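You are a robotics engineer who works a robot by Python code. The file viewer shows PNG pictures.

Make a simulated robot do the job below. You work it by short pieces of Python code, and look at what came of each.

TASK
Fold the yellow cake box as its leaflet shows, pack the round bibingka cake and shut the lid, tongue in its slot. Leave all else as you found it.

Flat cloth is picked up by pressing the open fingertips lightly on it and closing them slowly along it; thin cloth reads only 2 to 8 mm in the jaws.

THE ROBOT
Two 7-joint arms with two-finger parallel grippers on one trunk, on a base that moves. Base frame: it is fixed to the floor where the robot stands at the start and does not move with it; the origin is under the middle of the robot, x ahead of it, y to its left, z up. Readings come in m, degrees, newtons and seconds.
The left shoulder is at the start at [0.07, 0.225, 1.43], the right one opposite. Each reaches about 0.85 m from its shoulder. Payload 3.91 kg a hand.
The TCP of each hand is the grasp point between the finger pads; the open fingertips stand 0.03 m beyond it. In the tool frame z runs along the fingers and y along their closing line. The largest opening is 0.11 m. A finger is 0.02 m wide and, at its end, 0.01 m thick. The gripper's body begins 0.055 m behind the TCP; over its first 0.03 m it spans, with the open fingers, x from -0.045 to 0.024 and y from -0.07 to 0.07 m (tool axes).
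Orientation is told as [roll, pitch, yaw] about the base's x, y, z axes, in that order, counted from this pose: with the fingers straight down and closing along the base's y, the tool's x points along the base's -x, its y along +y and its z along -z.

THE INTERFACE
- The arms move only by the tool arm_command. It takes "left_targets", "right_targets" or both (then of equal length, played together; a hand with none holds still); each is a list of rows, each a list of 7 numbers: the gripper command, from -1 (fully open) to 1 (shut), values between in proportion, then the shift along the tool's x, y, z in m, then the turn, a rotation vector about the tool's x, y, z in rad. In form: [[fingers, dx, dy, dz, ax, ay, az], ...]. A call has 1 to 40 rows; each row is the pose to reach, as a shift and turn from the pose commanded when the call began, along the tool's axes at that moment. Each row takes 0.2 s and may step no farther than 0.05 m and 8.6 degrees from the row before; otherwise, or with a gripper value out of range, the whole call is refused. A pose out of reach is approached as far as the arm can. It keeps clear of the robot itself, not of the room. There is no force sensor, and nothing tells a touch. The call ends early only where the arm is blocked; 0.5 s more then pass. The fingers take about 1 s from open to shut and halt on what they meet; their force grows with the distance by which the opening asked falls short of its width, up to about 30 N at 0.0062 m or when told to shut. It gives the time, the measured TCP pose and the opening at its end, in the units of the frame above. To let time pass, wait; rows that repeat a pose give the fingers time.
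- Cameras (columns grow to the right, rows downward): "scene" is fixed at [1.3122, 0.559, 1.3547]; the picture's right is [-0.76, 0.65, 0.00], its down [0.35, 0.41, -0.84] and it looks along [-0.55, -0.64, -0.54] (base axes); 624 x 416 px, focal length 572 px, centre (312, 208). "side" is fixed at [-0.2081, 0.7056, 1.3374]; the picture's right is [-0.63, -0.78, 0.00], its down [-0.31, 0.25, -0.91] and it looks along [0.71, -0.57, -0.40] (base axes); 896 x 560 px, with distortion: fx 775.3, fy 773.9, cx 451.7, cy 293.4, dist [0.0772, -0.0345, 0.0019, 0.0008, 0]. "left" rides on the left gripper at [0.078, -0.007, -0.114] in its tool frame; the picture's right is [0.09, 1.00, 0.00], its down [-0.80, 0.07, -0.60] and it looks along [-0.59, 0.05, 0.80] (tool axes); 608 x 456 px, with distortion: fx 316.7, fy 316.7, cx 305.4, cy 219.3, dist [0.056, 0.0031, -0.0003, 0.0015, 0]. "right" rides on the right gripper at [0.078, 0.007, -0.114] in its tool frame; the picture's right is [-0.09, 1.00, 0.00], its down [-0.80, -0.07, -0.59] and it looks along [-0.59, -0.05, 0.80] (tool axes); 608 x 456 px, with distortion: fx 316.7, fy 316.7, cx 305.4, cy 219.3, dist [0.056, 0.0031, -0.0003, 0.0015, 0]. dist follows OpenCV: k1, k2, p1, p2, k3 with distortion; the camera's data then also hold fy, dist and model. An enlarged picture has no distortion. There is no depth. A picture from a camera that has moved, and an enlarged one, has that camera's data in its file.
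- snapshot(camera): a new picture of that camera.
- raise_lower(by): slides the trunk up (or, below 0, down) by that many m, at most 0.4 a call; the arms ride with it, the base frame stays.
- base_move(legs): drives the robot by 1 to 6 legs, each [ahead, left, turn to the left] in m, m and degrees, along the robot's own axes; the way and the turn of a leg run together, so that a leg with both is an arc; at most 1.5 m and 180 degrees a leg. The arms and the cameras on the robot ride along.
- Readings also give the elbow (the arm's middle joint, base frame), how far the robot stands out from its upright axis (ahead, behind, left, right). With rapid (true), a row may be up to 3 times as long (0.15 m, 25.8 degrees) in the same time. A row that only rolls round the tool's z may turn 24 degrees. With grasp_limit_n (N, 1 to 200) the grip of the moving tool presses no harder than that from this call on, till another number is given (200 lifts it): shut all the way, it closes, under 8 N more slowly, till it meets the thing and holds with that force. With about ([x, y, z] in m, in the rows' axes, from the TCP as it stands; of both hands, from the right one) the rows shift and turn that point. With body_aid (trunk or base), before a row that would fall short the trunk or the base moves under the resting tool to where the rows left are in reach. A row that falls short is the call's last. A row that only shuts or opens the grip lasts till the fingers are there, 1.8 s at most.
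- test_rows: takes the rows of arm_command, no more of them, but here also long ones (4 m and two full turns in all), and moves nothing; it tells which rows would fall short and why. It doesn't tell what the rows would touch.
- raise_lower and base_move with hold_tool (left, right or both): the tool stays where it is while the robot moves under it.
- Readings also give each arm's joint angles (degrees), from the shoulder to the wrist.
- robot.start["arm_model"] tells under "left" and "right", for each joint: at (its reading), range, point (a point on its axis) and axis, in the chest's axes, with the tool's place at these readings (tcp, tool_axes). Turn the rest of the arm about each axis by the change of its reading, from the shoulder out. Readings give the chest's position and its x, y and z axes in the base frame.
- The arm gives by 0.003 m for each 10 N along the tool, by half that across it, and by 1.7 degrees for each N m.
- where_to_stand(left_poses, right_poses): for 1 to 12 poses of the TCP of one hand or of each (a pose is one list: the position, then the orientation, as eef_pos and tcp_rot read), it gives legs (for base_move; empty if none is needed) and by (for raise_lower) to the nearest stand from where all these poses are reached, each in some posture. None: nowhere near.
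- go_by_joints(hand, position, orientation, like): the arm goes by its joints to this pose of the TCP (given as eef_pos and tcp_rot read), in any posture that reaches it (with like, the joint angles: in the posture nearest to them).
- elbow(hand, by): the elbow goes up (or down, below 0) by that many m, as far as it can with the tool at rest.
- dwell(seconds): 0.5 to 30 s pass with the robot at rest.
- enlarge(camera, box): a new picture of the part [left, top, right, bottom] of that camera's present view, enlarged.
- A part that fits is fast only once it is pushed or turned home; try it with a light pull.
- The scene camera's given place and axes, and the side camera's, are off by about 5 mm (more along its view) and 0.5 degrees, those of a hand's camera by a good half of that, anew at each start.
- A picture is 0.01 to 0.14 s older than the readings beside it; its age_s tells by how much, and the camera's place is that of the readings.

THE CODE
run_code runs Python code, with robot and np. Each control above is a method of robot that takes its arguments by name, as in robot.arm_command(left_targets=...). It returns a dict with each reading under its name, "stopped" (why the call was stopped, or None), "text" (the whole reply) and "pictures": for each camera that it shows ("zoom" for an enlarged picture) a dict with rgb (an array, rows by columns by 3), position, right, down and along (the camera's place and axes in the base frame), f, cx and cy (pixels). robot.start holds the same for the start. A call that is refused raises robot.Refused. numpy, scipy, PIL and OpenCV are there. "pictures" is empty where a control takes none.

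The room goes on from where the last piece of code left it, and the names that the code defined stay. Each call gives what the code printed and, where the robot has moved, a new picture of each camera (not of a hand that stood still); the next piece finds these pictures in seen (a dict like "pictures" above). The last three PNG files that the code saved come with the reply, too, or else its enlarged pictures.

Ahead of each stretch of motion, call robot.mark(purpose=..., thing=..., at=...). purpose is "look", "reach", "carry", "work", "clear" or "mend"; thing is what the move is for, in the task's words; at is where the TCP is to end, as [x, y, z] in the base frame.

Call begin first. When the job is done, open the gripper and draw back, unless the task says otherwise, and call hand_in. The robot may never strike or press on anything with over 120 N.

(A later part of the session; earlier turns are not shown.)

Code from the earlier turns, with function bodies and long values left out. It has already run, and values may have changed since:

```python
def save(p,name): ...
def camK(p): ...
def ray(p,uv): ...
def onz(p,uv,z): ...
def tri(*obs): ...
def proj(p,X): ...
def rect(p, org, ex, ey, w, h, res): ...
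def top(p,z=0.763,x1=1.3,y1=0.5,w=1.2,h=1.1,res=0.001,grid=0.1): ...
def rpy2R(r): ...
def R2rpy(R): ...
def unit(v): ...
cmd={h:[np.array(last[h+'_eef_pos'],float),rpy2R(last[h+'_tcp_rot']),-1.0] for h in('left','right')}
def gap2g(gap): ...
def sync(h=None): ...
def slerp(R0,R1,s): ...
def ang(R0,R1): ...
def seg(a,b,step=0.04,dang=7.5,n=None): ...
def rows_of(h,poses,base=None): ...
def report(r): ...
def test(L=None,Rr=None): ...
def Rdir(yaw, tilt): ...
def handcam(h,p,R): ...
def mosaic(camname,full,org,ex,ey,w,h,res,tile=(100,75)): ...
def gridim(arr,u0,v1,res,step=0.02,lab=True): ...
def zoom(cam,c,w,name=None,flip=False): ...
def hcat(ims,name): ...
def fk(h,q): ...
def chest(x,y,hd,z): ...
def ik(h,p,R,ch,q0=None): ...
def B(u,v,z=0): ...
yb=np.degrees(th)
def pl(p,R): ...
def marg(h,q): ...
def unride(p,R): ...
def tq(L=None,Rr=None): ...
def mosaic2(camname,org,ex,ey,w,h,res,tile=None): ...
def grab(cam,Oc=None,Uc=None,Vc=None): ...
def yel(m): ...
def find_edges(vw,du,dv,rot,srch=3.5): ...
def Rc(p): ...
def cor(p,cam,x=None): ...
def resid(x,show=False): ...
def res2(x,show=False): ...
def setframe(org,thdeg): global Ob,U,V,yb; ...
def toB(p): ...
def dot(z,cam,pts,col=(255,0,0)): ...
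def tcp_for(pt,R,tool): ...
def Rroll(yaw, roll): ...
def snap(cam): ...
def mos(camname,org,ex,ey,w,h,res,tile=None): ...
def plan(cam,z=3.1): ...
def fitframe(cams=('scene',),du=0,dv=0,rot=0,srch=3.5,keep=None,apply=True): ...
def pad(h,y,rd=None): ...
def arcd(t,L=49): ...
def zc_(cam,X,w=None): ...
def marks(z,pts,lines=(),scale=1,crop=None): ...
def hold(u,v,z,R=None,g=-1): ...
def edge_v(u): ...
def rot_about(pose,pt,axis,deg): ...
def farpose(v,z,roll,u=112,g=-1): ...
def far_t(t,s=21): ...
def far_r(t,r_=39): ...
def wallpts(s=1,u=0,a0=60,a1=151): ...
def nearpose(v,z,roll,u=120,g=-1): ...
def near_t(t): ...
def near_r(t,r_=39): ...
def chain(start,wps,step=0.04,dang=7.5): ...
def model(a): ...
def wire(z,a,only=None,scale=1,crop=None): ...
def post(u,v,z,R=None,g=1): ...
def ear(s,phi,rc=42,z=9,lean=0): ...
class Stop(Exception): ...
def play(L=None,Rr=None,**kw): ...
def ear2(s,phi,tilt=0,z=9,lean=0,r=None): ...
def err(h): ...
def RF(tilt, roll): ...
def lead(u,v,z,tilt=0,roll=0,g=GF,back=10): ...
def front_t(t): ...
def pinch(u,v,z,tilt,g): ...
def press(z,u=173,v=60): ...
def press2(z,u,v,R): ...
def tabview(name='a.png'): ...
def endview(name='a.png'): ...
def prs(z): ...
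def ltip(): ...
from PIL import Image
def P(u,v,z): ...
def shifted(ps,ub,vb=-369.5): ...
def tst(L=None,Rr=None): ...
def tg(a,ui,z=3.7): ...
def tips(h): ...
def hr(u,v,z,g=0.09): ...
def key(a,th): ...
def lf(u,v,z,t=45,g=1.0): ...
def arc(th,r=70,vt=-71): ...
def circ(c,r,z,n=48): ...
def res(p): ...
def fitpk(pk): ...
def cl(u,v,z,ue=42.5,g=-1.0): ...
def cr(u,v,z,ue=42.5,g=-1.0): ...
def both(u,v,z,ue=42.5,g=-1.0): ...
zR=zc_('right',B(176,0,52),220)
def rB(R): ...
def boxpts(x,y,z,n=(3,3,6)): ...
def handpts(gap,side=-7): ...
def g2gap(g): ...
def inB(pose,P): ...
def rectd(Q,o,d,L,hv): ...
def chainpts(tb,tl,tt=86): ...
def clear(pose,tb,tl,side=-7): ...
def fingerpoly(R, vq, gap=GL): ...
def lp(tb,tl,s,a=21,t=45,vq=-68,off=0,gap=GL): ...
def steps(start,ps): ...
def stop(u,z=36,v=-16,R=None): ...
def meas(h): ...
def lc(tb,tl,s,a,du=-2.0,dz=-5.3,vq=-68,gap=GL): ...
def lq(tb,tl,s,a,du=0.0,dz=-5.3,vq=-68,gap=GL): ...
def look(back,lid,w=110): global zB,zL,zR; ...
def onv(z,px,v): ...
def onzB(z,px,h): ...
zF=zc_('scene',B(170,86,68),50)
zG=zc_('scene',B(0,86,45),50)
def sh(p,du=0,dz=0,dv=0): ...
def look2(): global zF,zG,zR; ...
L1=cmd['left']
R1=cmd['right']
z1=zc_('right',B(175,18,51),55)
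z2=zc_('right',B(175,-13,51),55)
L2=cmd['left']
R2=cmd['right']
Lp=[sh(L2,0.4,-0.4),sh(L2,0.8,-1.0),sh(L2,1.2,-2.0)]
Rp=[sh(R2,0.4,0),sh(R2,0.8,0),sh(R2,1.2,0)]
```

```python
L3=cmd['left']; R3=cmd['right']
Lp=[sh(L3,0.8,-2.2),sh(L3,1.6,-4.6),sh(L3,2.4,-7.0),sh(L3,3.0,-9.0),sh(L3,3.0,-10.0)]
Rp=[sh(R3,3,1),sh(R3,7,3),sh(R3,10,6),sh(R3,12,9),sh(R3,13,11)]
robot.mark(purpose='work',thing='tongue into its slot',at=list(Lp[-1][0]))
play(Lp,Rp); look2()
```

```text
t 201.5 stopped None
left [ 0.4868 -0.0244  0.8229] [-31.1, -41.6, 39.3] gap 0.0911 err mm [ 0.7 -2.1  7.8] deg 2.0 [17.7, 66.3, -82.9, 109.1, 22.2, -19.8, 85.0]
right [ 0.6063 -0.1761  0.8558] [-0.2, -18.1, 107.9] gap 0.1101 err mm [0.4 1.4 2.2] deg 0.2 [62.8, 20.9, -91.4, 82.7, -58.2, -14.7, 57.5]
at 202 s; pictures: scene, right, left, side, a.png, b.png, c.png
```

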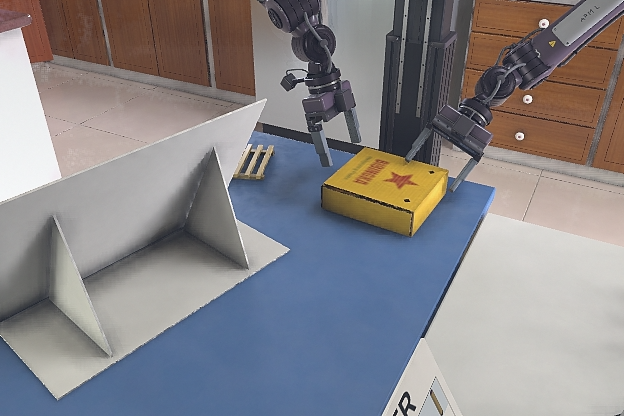

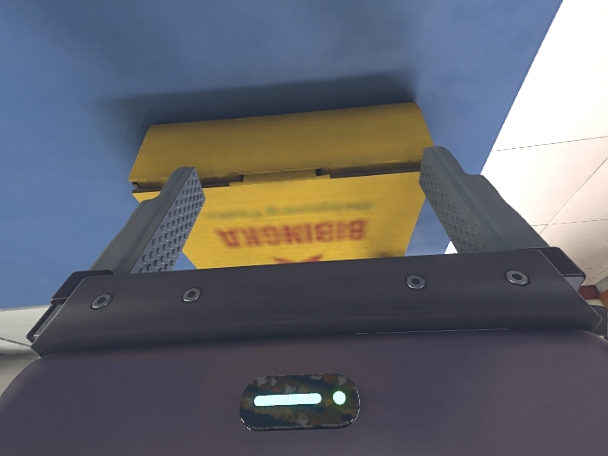

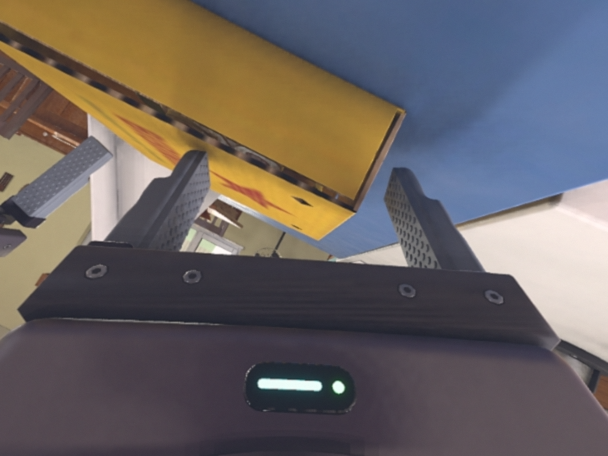

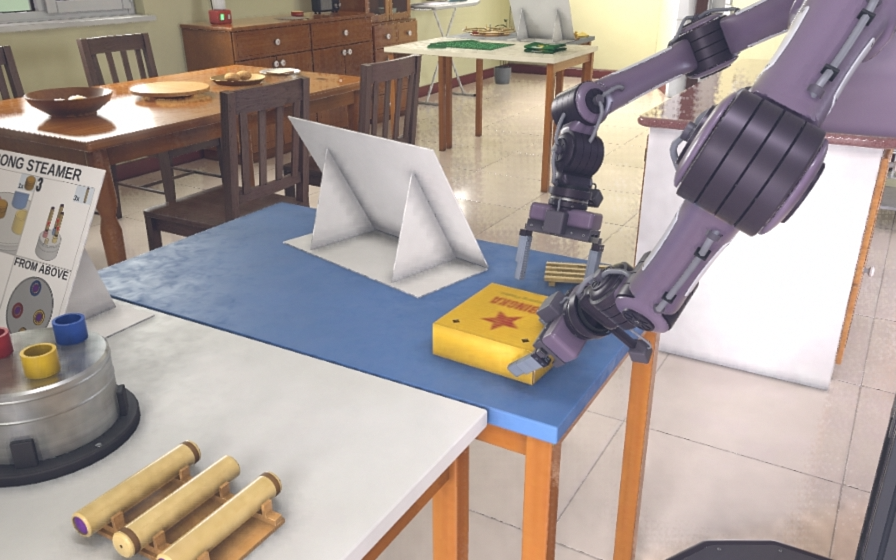

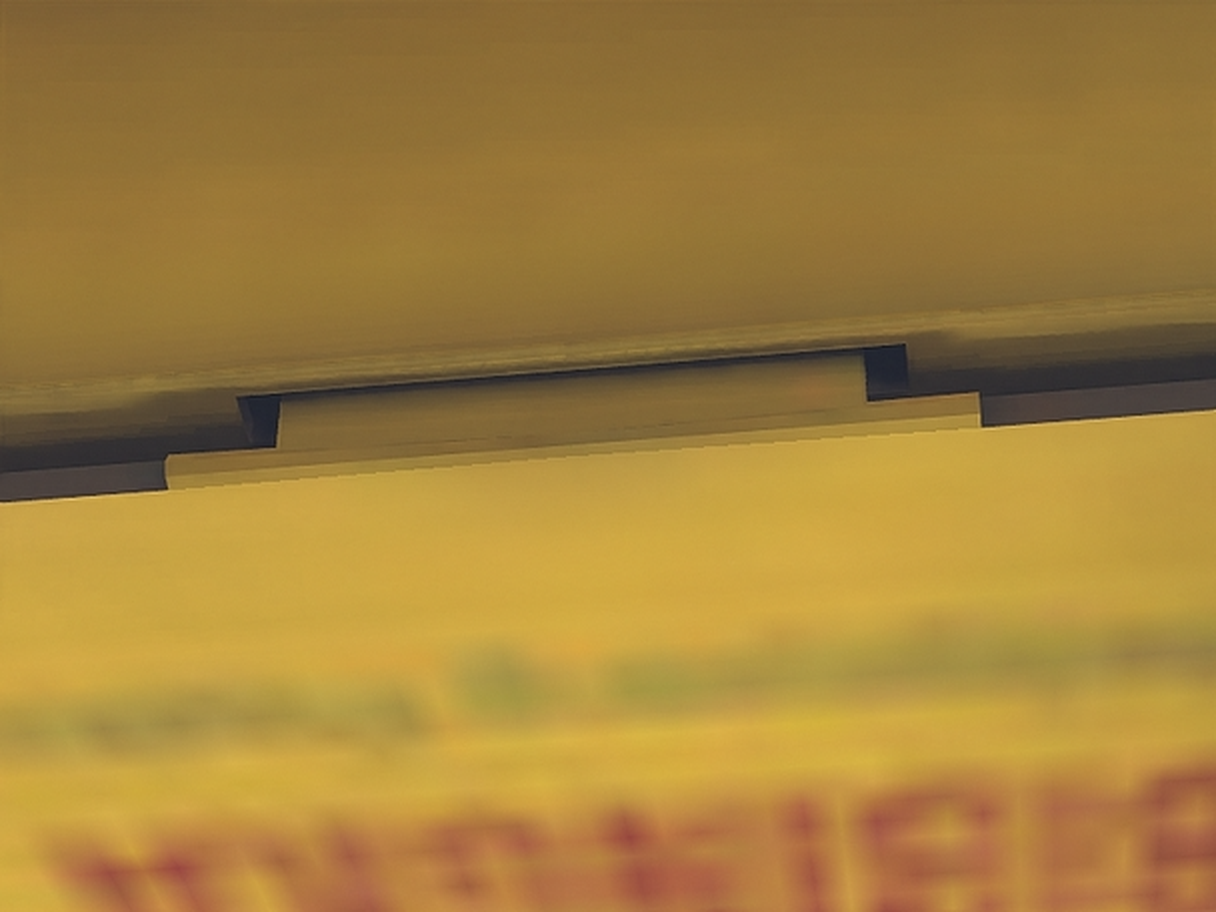

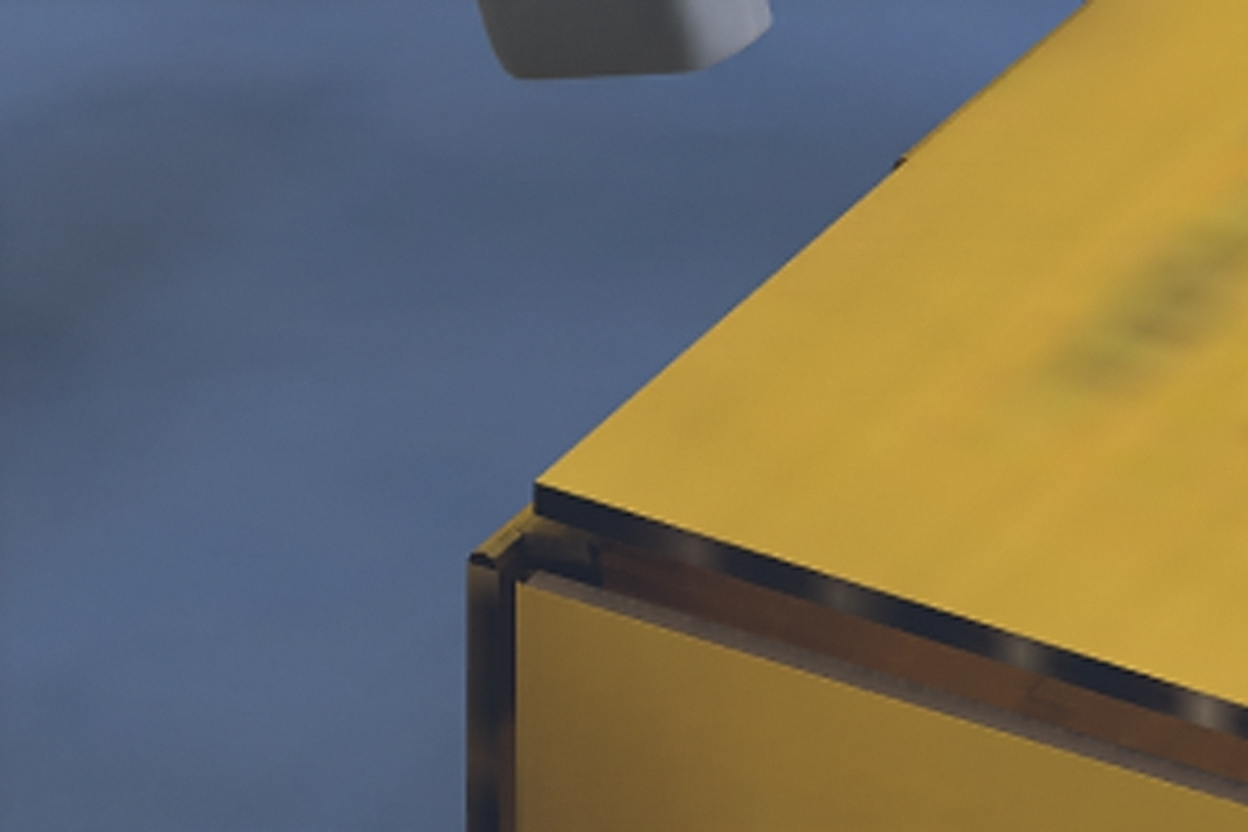

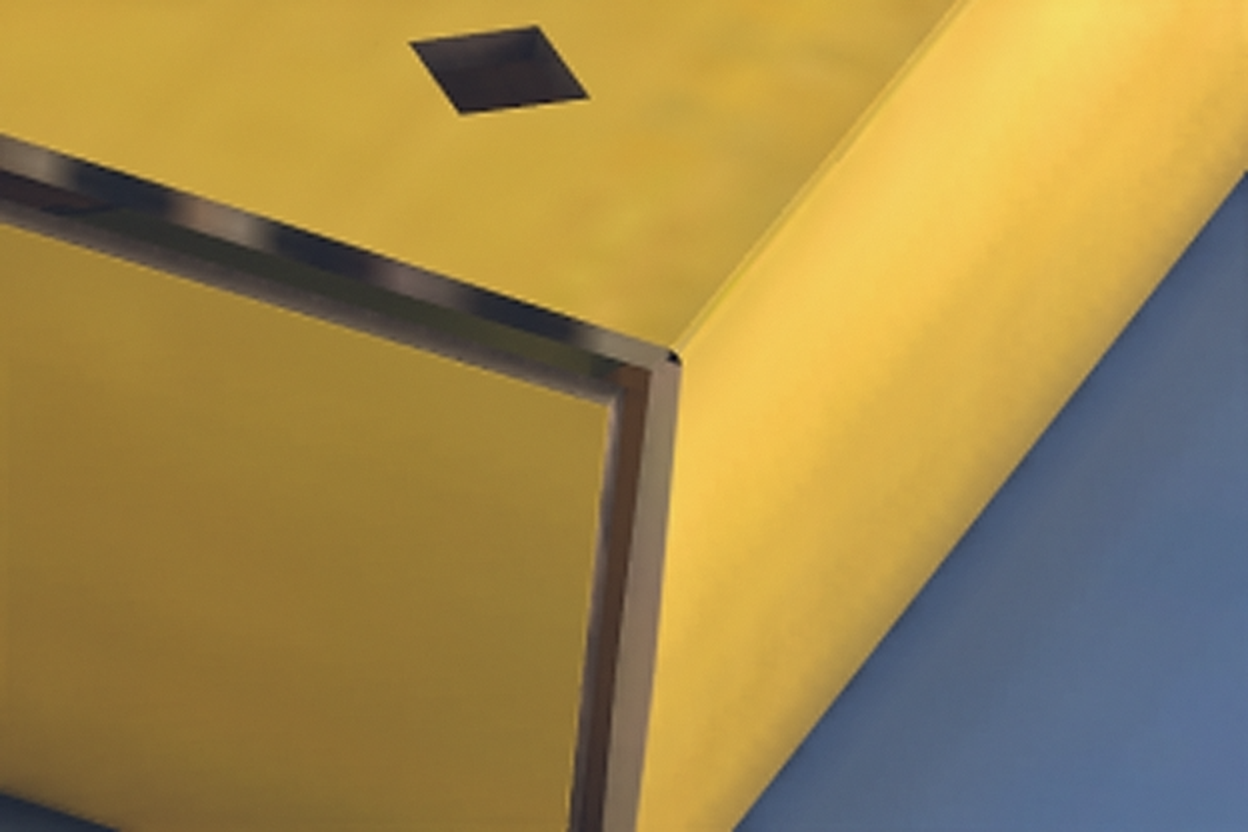

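```python
print(onv(zF,(534/2,515/2),86.3).round(1))
L4=cmd['left']
play([sh(L4,0.3,-2.0),sh(L4,0.5,-3.8)],None); look2()
```

```text
[177.9  86.3  53.4]
t 202.2 stopped None
left [ 0.4873 -0.0235  0.8219] [-31.6, -41.7, 39.7] gap 0.0913 err mm [ 1.  -0.8 10.6] deg 2.4 [17.6, 65.9, -82.9, 108.6, 22.7, -19.3, 85.0]
right [ 0.6062 -0.1764  0.8558] [-0.2, -18.1, 107.9] gap 0.1101 err mm [0.3 1.1 2.2] deg 0.2 [62.8, 21.0, -91.4, 82.7, -58.2, -14.7, 57.5]
at 202 s; pictures: scene, side, a.png, b.png, c.png
```

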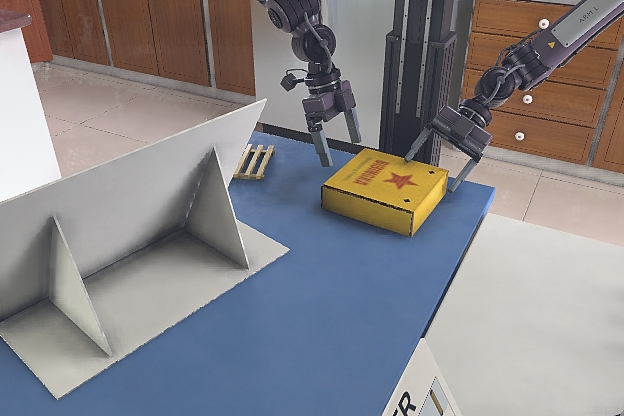

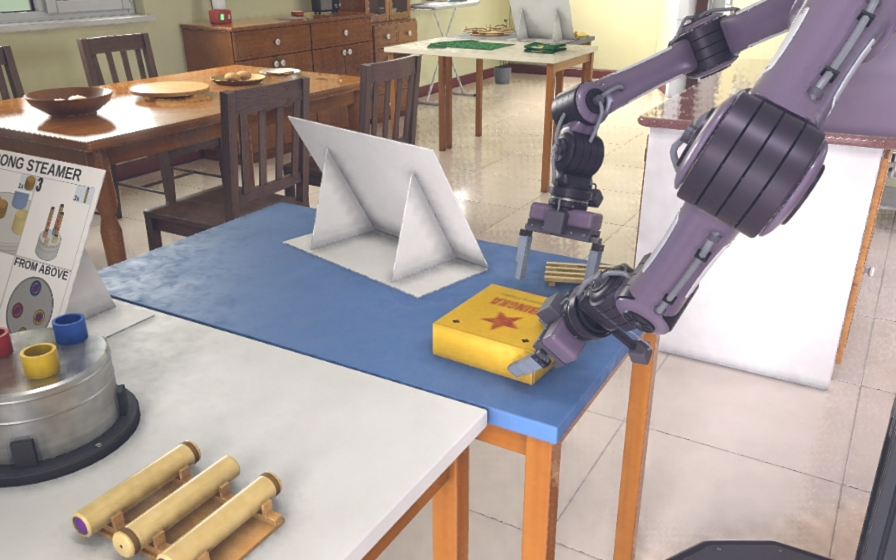

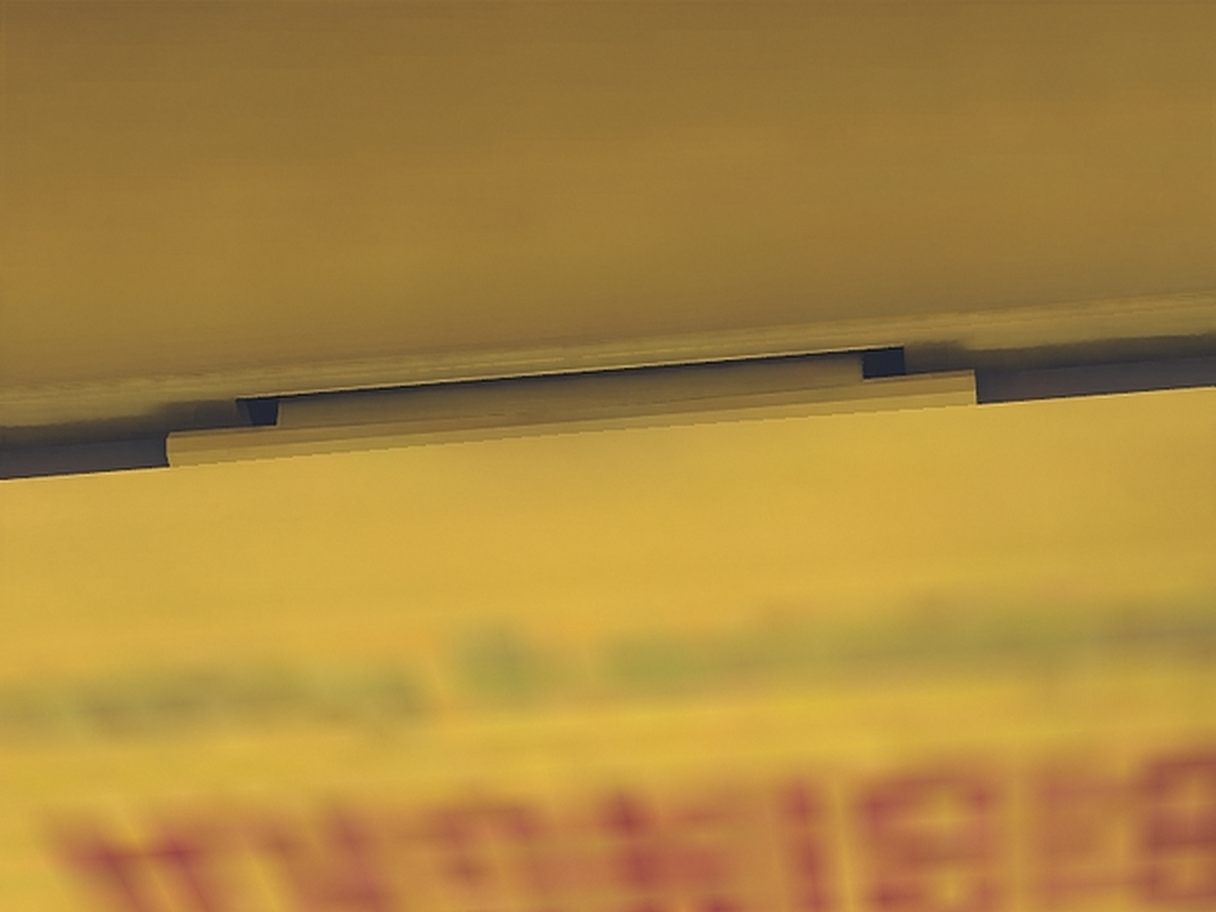

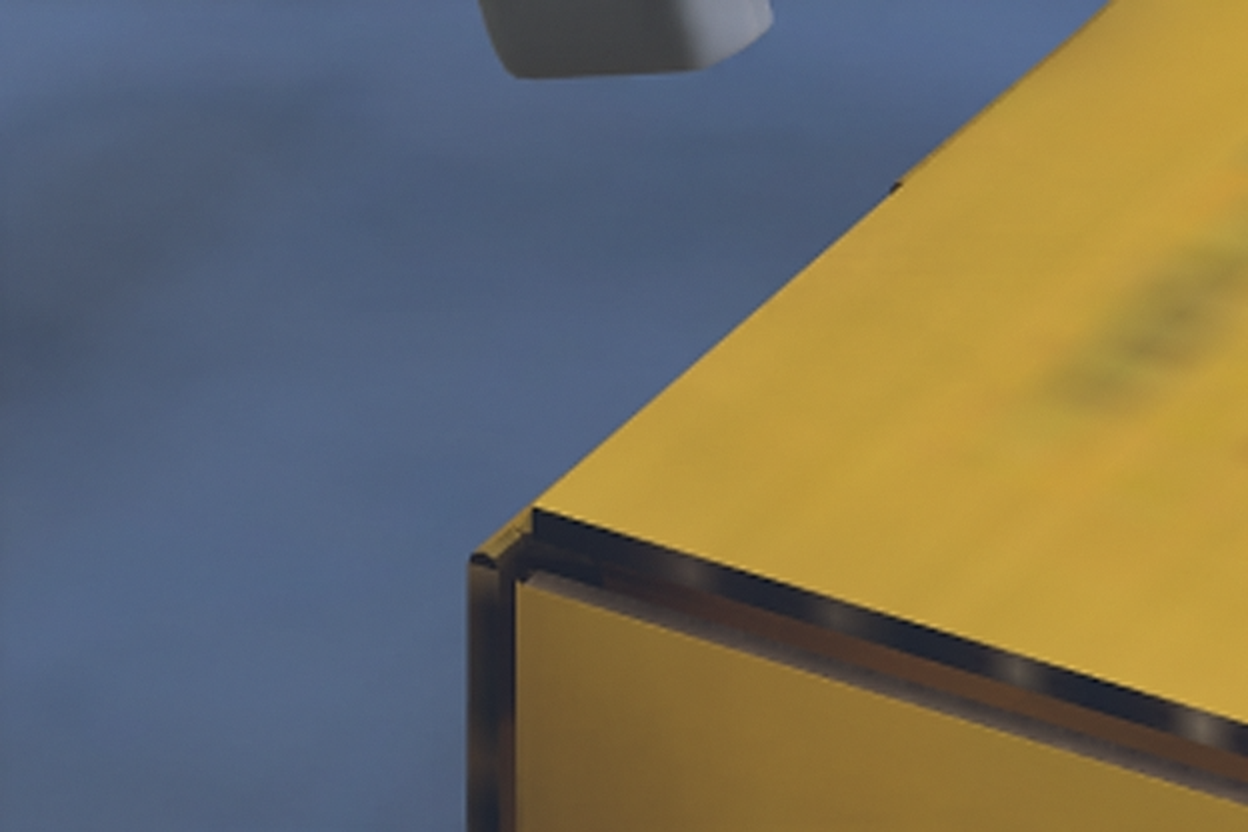

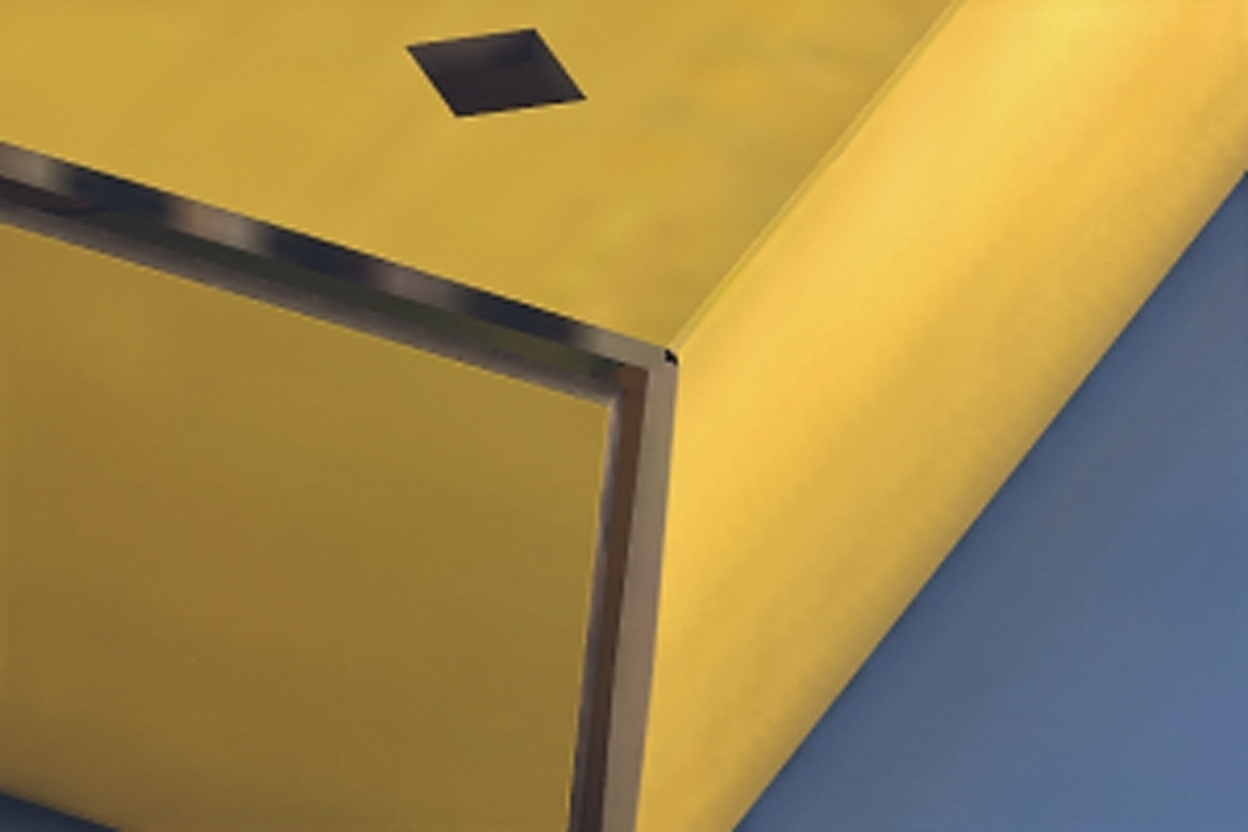

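```python
L5=cmd['left']
Lp=[sh(L5,0,5),sh(L5,-1,12),sh(L5,-3,22,-2)]
robot.mark(purpose='clear',thing='lid of the cake box',at=list(Lp[-1][0]))
play(Lp,None); look2(); F0=zF['rgb'].copy()
```

```text
t 203.4 stopped None
left [ 0.4819 -0.0219  0.8356] [-28.5, -41.3, 37.5] gap 0.0903 err mm [-1.6 -1.4  2.3] deg 0.2 [17.9, 68.7, -82.2, 112.6, 20.9, -22.6, 84.3]
right [ 0.6055 -0.1751  0.8556] [-0.2, -18.1, 107.9] gap 0.1101 err mm [-0.4  2.4  2. ] deg 0.2 [62.9, 21.1, -91.4, 83.0, -58.2, -14.8, 57.6]
at 203 s; pictures: scene, left, side, a.png, b.png, c.png
```

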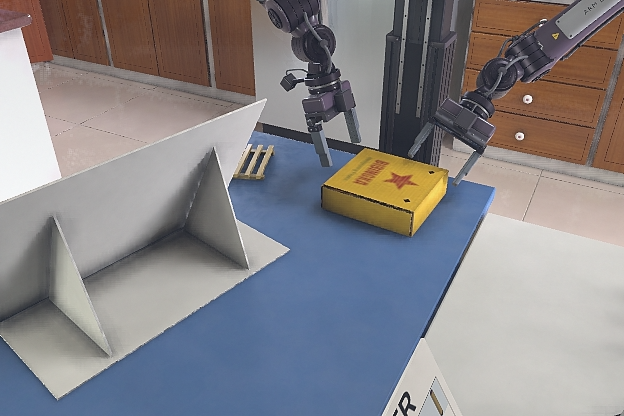

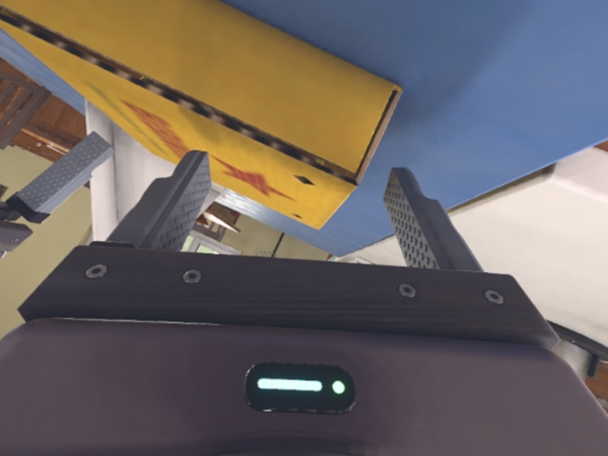

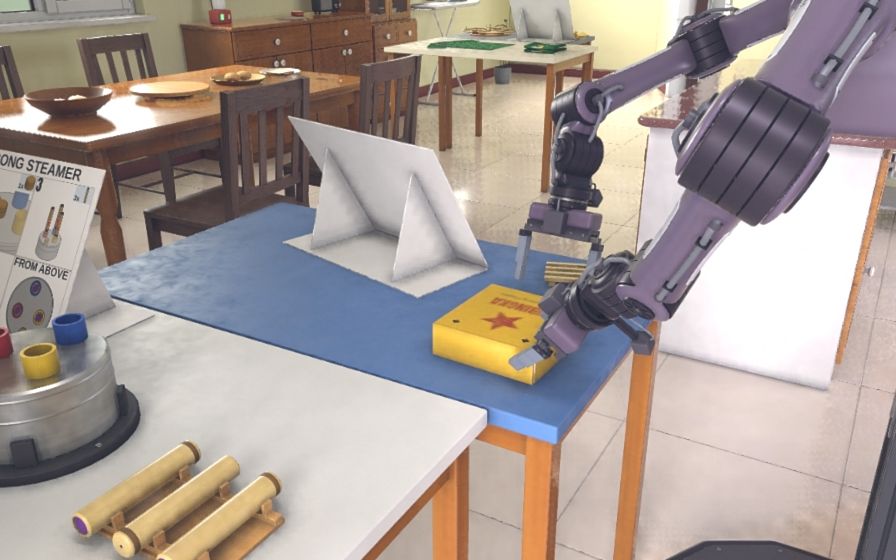

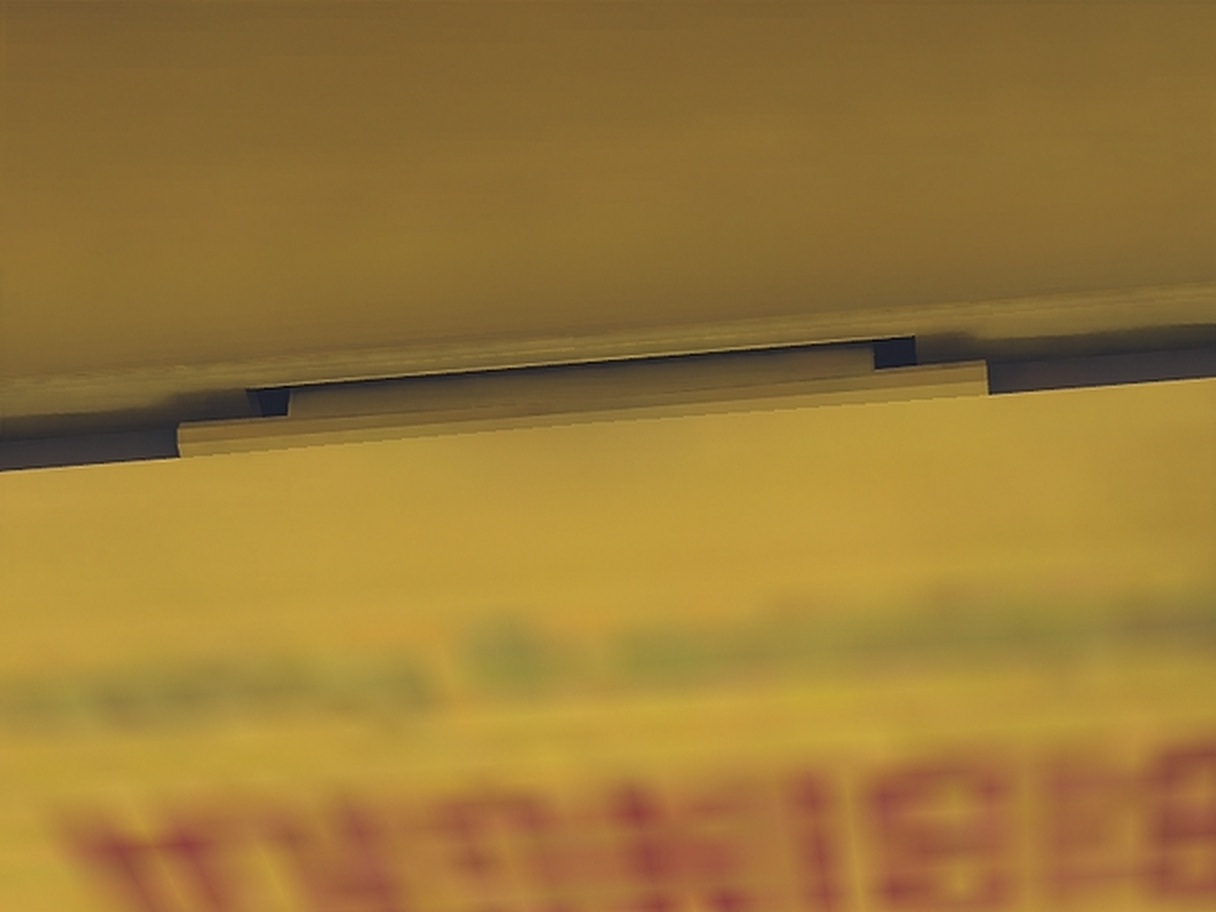

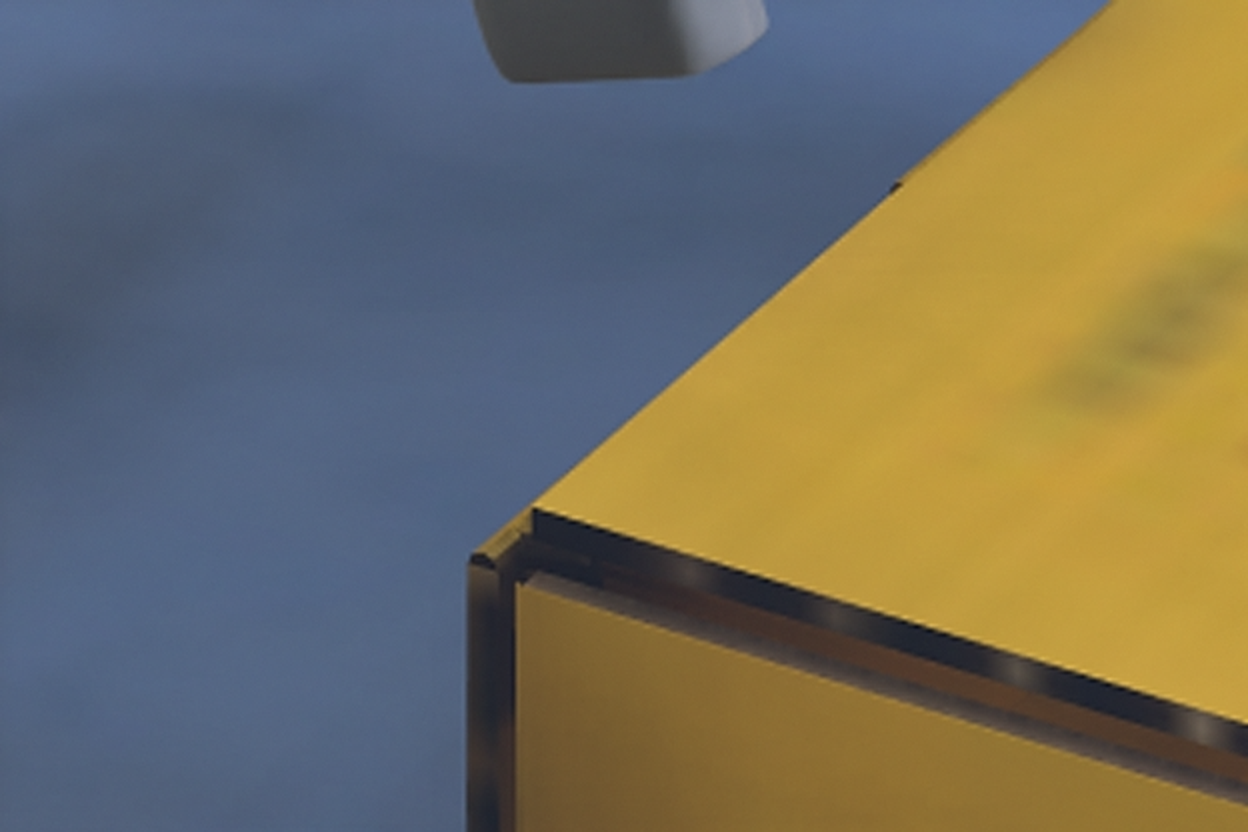

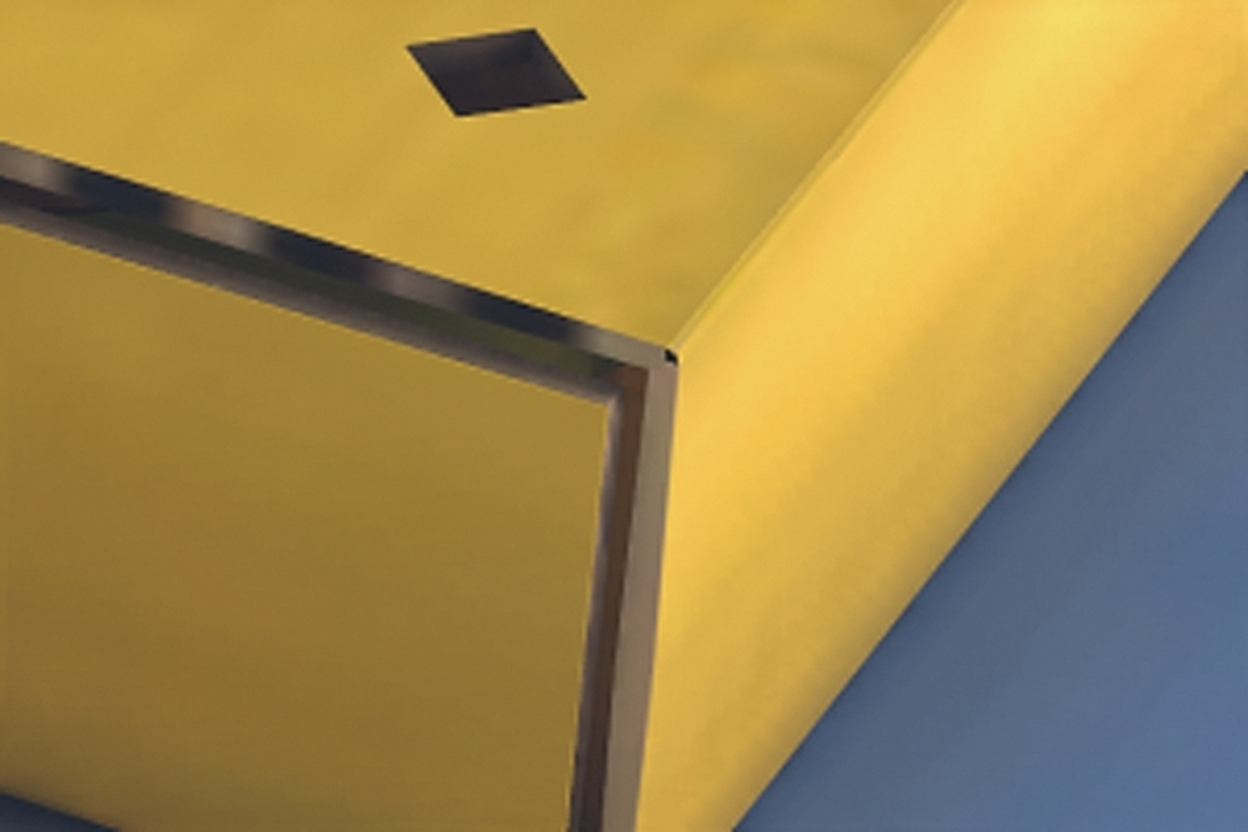

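```python
L6=cmd['left']; R6=cmd['right']
Lend=[B(-5,-150,175),RF(30,-12),-1.0]; Rend=[B(270,-90,185),Rdir(yb+72,16),-1.0]
Lp=chain(L6,[[sh(L6,-5,28,-12)[0],L6[1],-0.8]+[1],Lend+[4]])
Rp=chain(R6,[sh(R6,10,22,-6)+[1],Rend+[4]])
t=tq(Lp,Rp); print(t,[clear(p,90,90).tolist() for p in Lp[:2]])
if 'every row' in t:
    robot.mark(purpose='clear',thing='cake box',at=list(Lend[0]))
    play(Lp,Rp)
    robot.dwell(seconds=3)
    zF=zc_('scene',B(170,86,62),50)
    print('change of corner picture',np.abs(zF['rgb'][230:,200:].astype(float)-F0[230:,200:]).mean())
    hcat([F0,zF['rgb']],'a.png')
    hcat([zc_('side',B(88,0,30),200)['rgb'],zc_('scene',B(88,0,30),170)['rgb']],'b.png')
    p0=robot.start['pictures']
    hcat([np.vstack([p0['scene']['rgb'],snap('scene')['rgb']]),np.array(Image.fromarray(np.vstack([p0['side']['rgb'],snap('side')['rgb']])).resize((666,832)))],'c.png')
```

```text
every row is in reach [[19.6, 24.6, 60.2, 53.6], [35.7, 41.2, 80.5, 72.5]]
t 205.5 stopped None
left [ 0.4116 -0.0196  0.9371] [-14.0, -29.5, 25.0] gap 0.1098 err mm [-2.1 -0.8  2.1] deg 0.3 [25.2, 92.7, -74.0, 139.2, -12.6, -33.0, 102.7]
right [ 0.5543 -0.2614  0.9477] [-0.2, -16.0, 90.0] gap 0.1101 err mm [-1.2  0.6  2.7] deg 0.2 [65.5, 37.6, -85.5, 117.2, -71.9, -24.4, 93.8]
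change of corner picture 1.2709516805301955
at 208 s; pictures: scene, right, left, side, a.png, b.png, c.png
```

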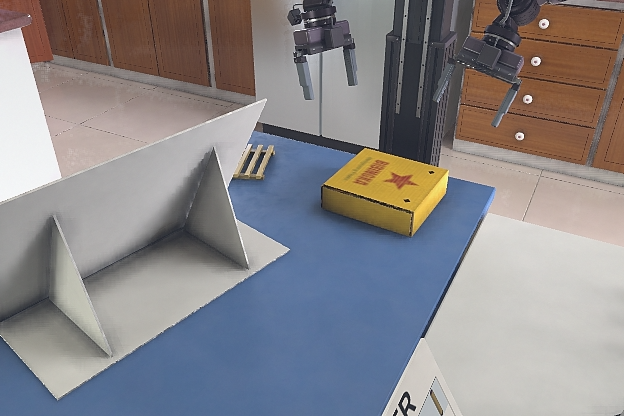

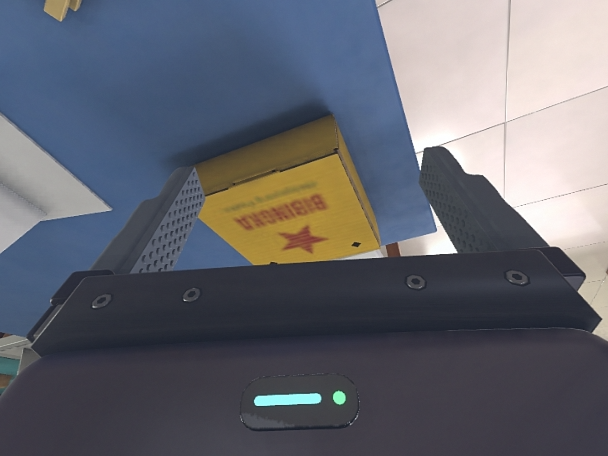

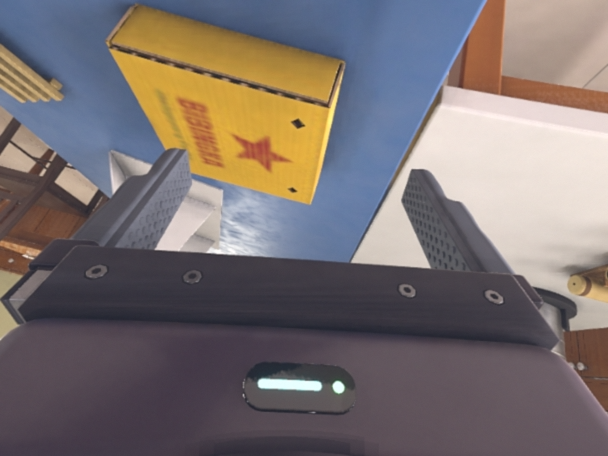

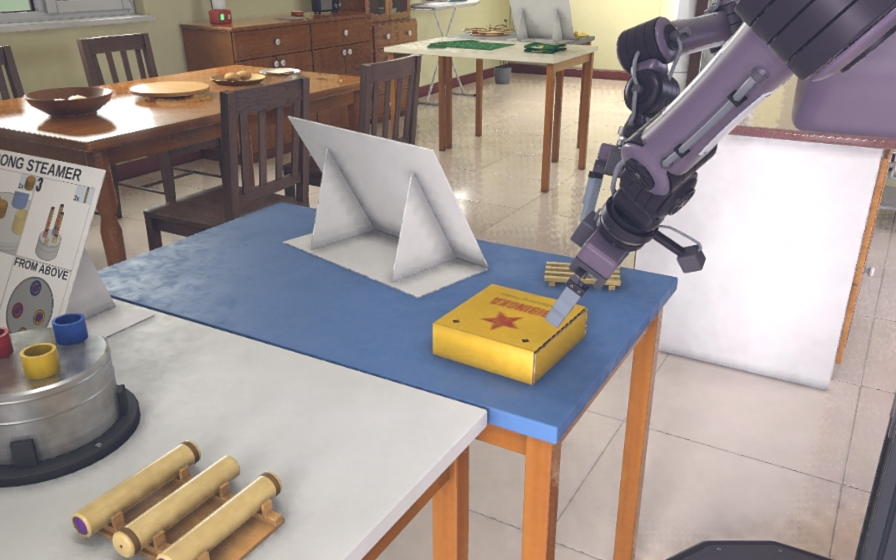

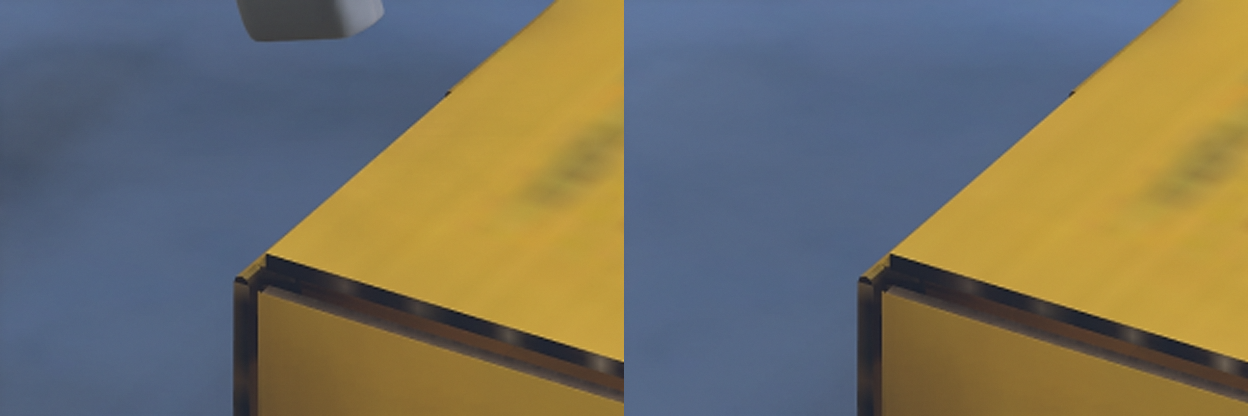

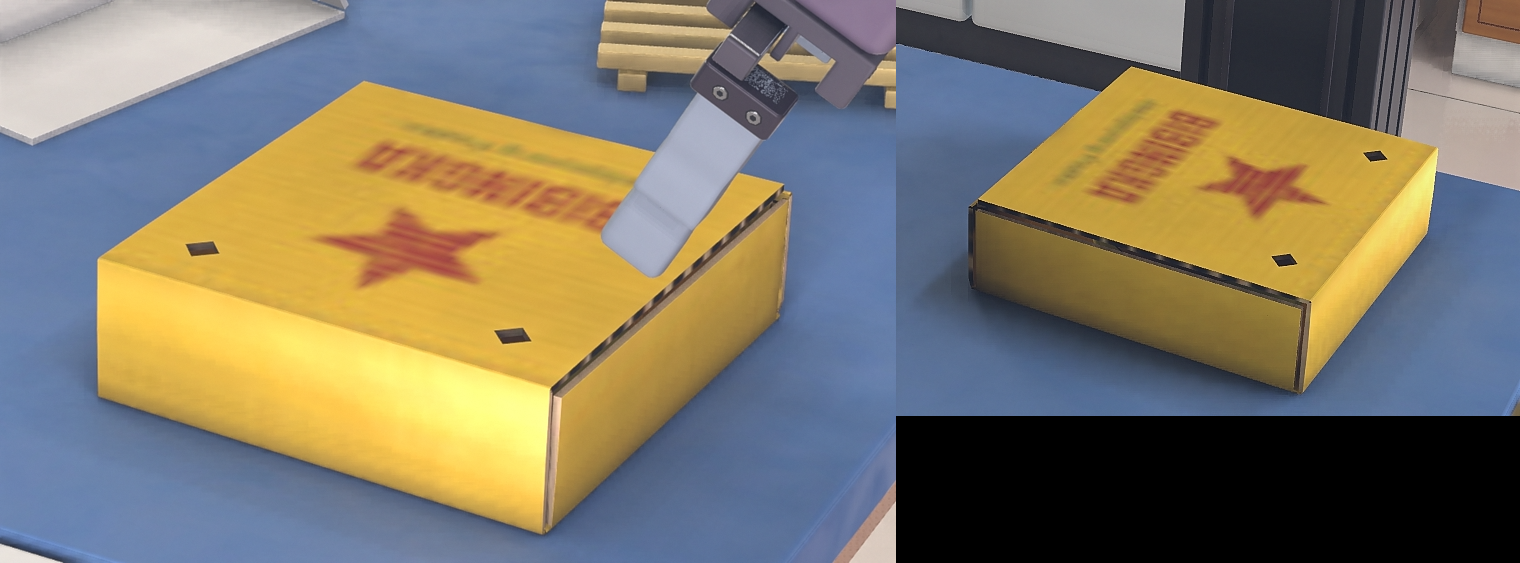

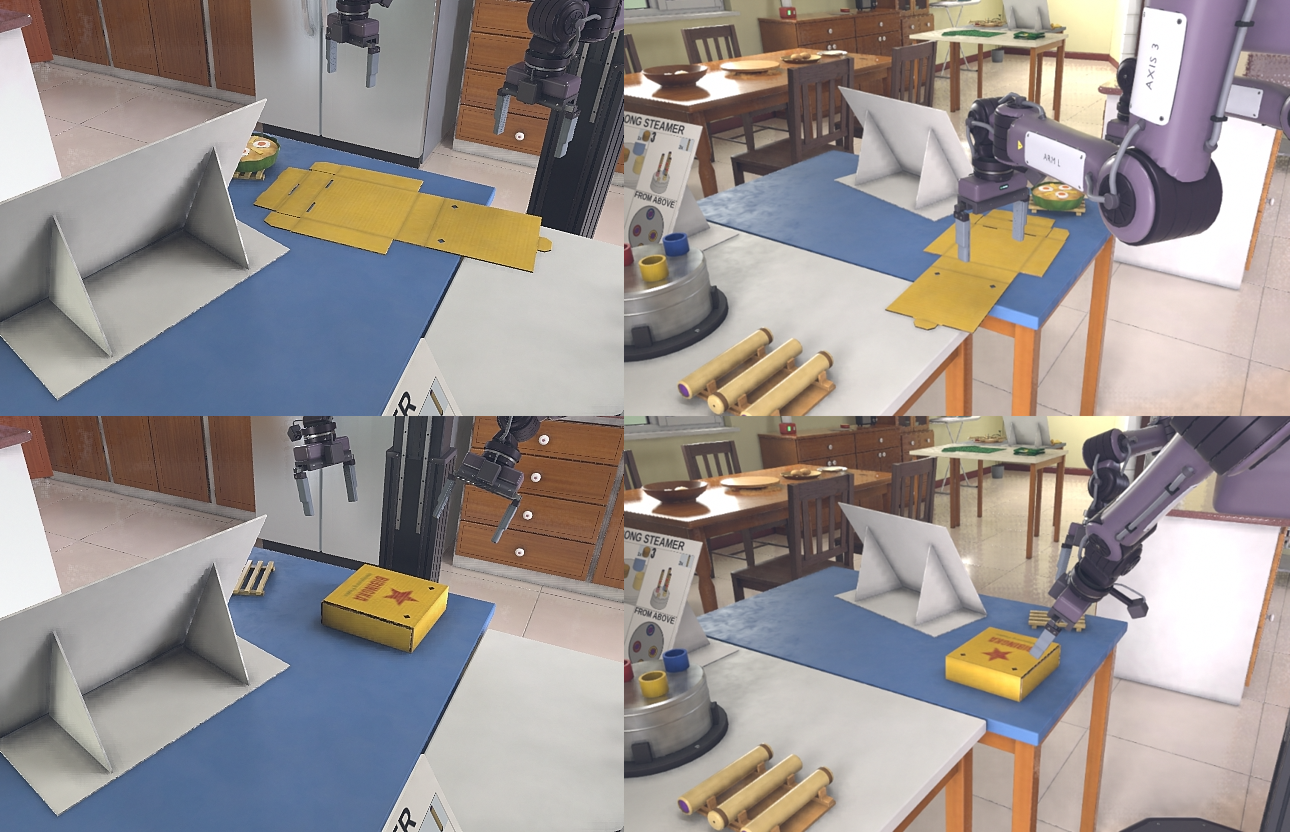

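Request:
hand_in()

```text
Handed in.
```

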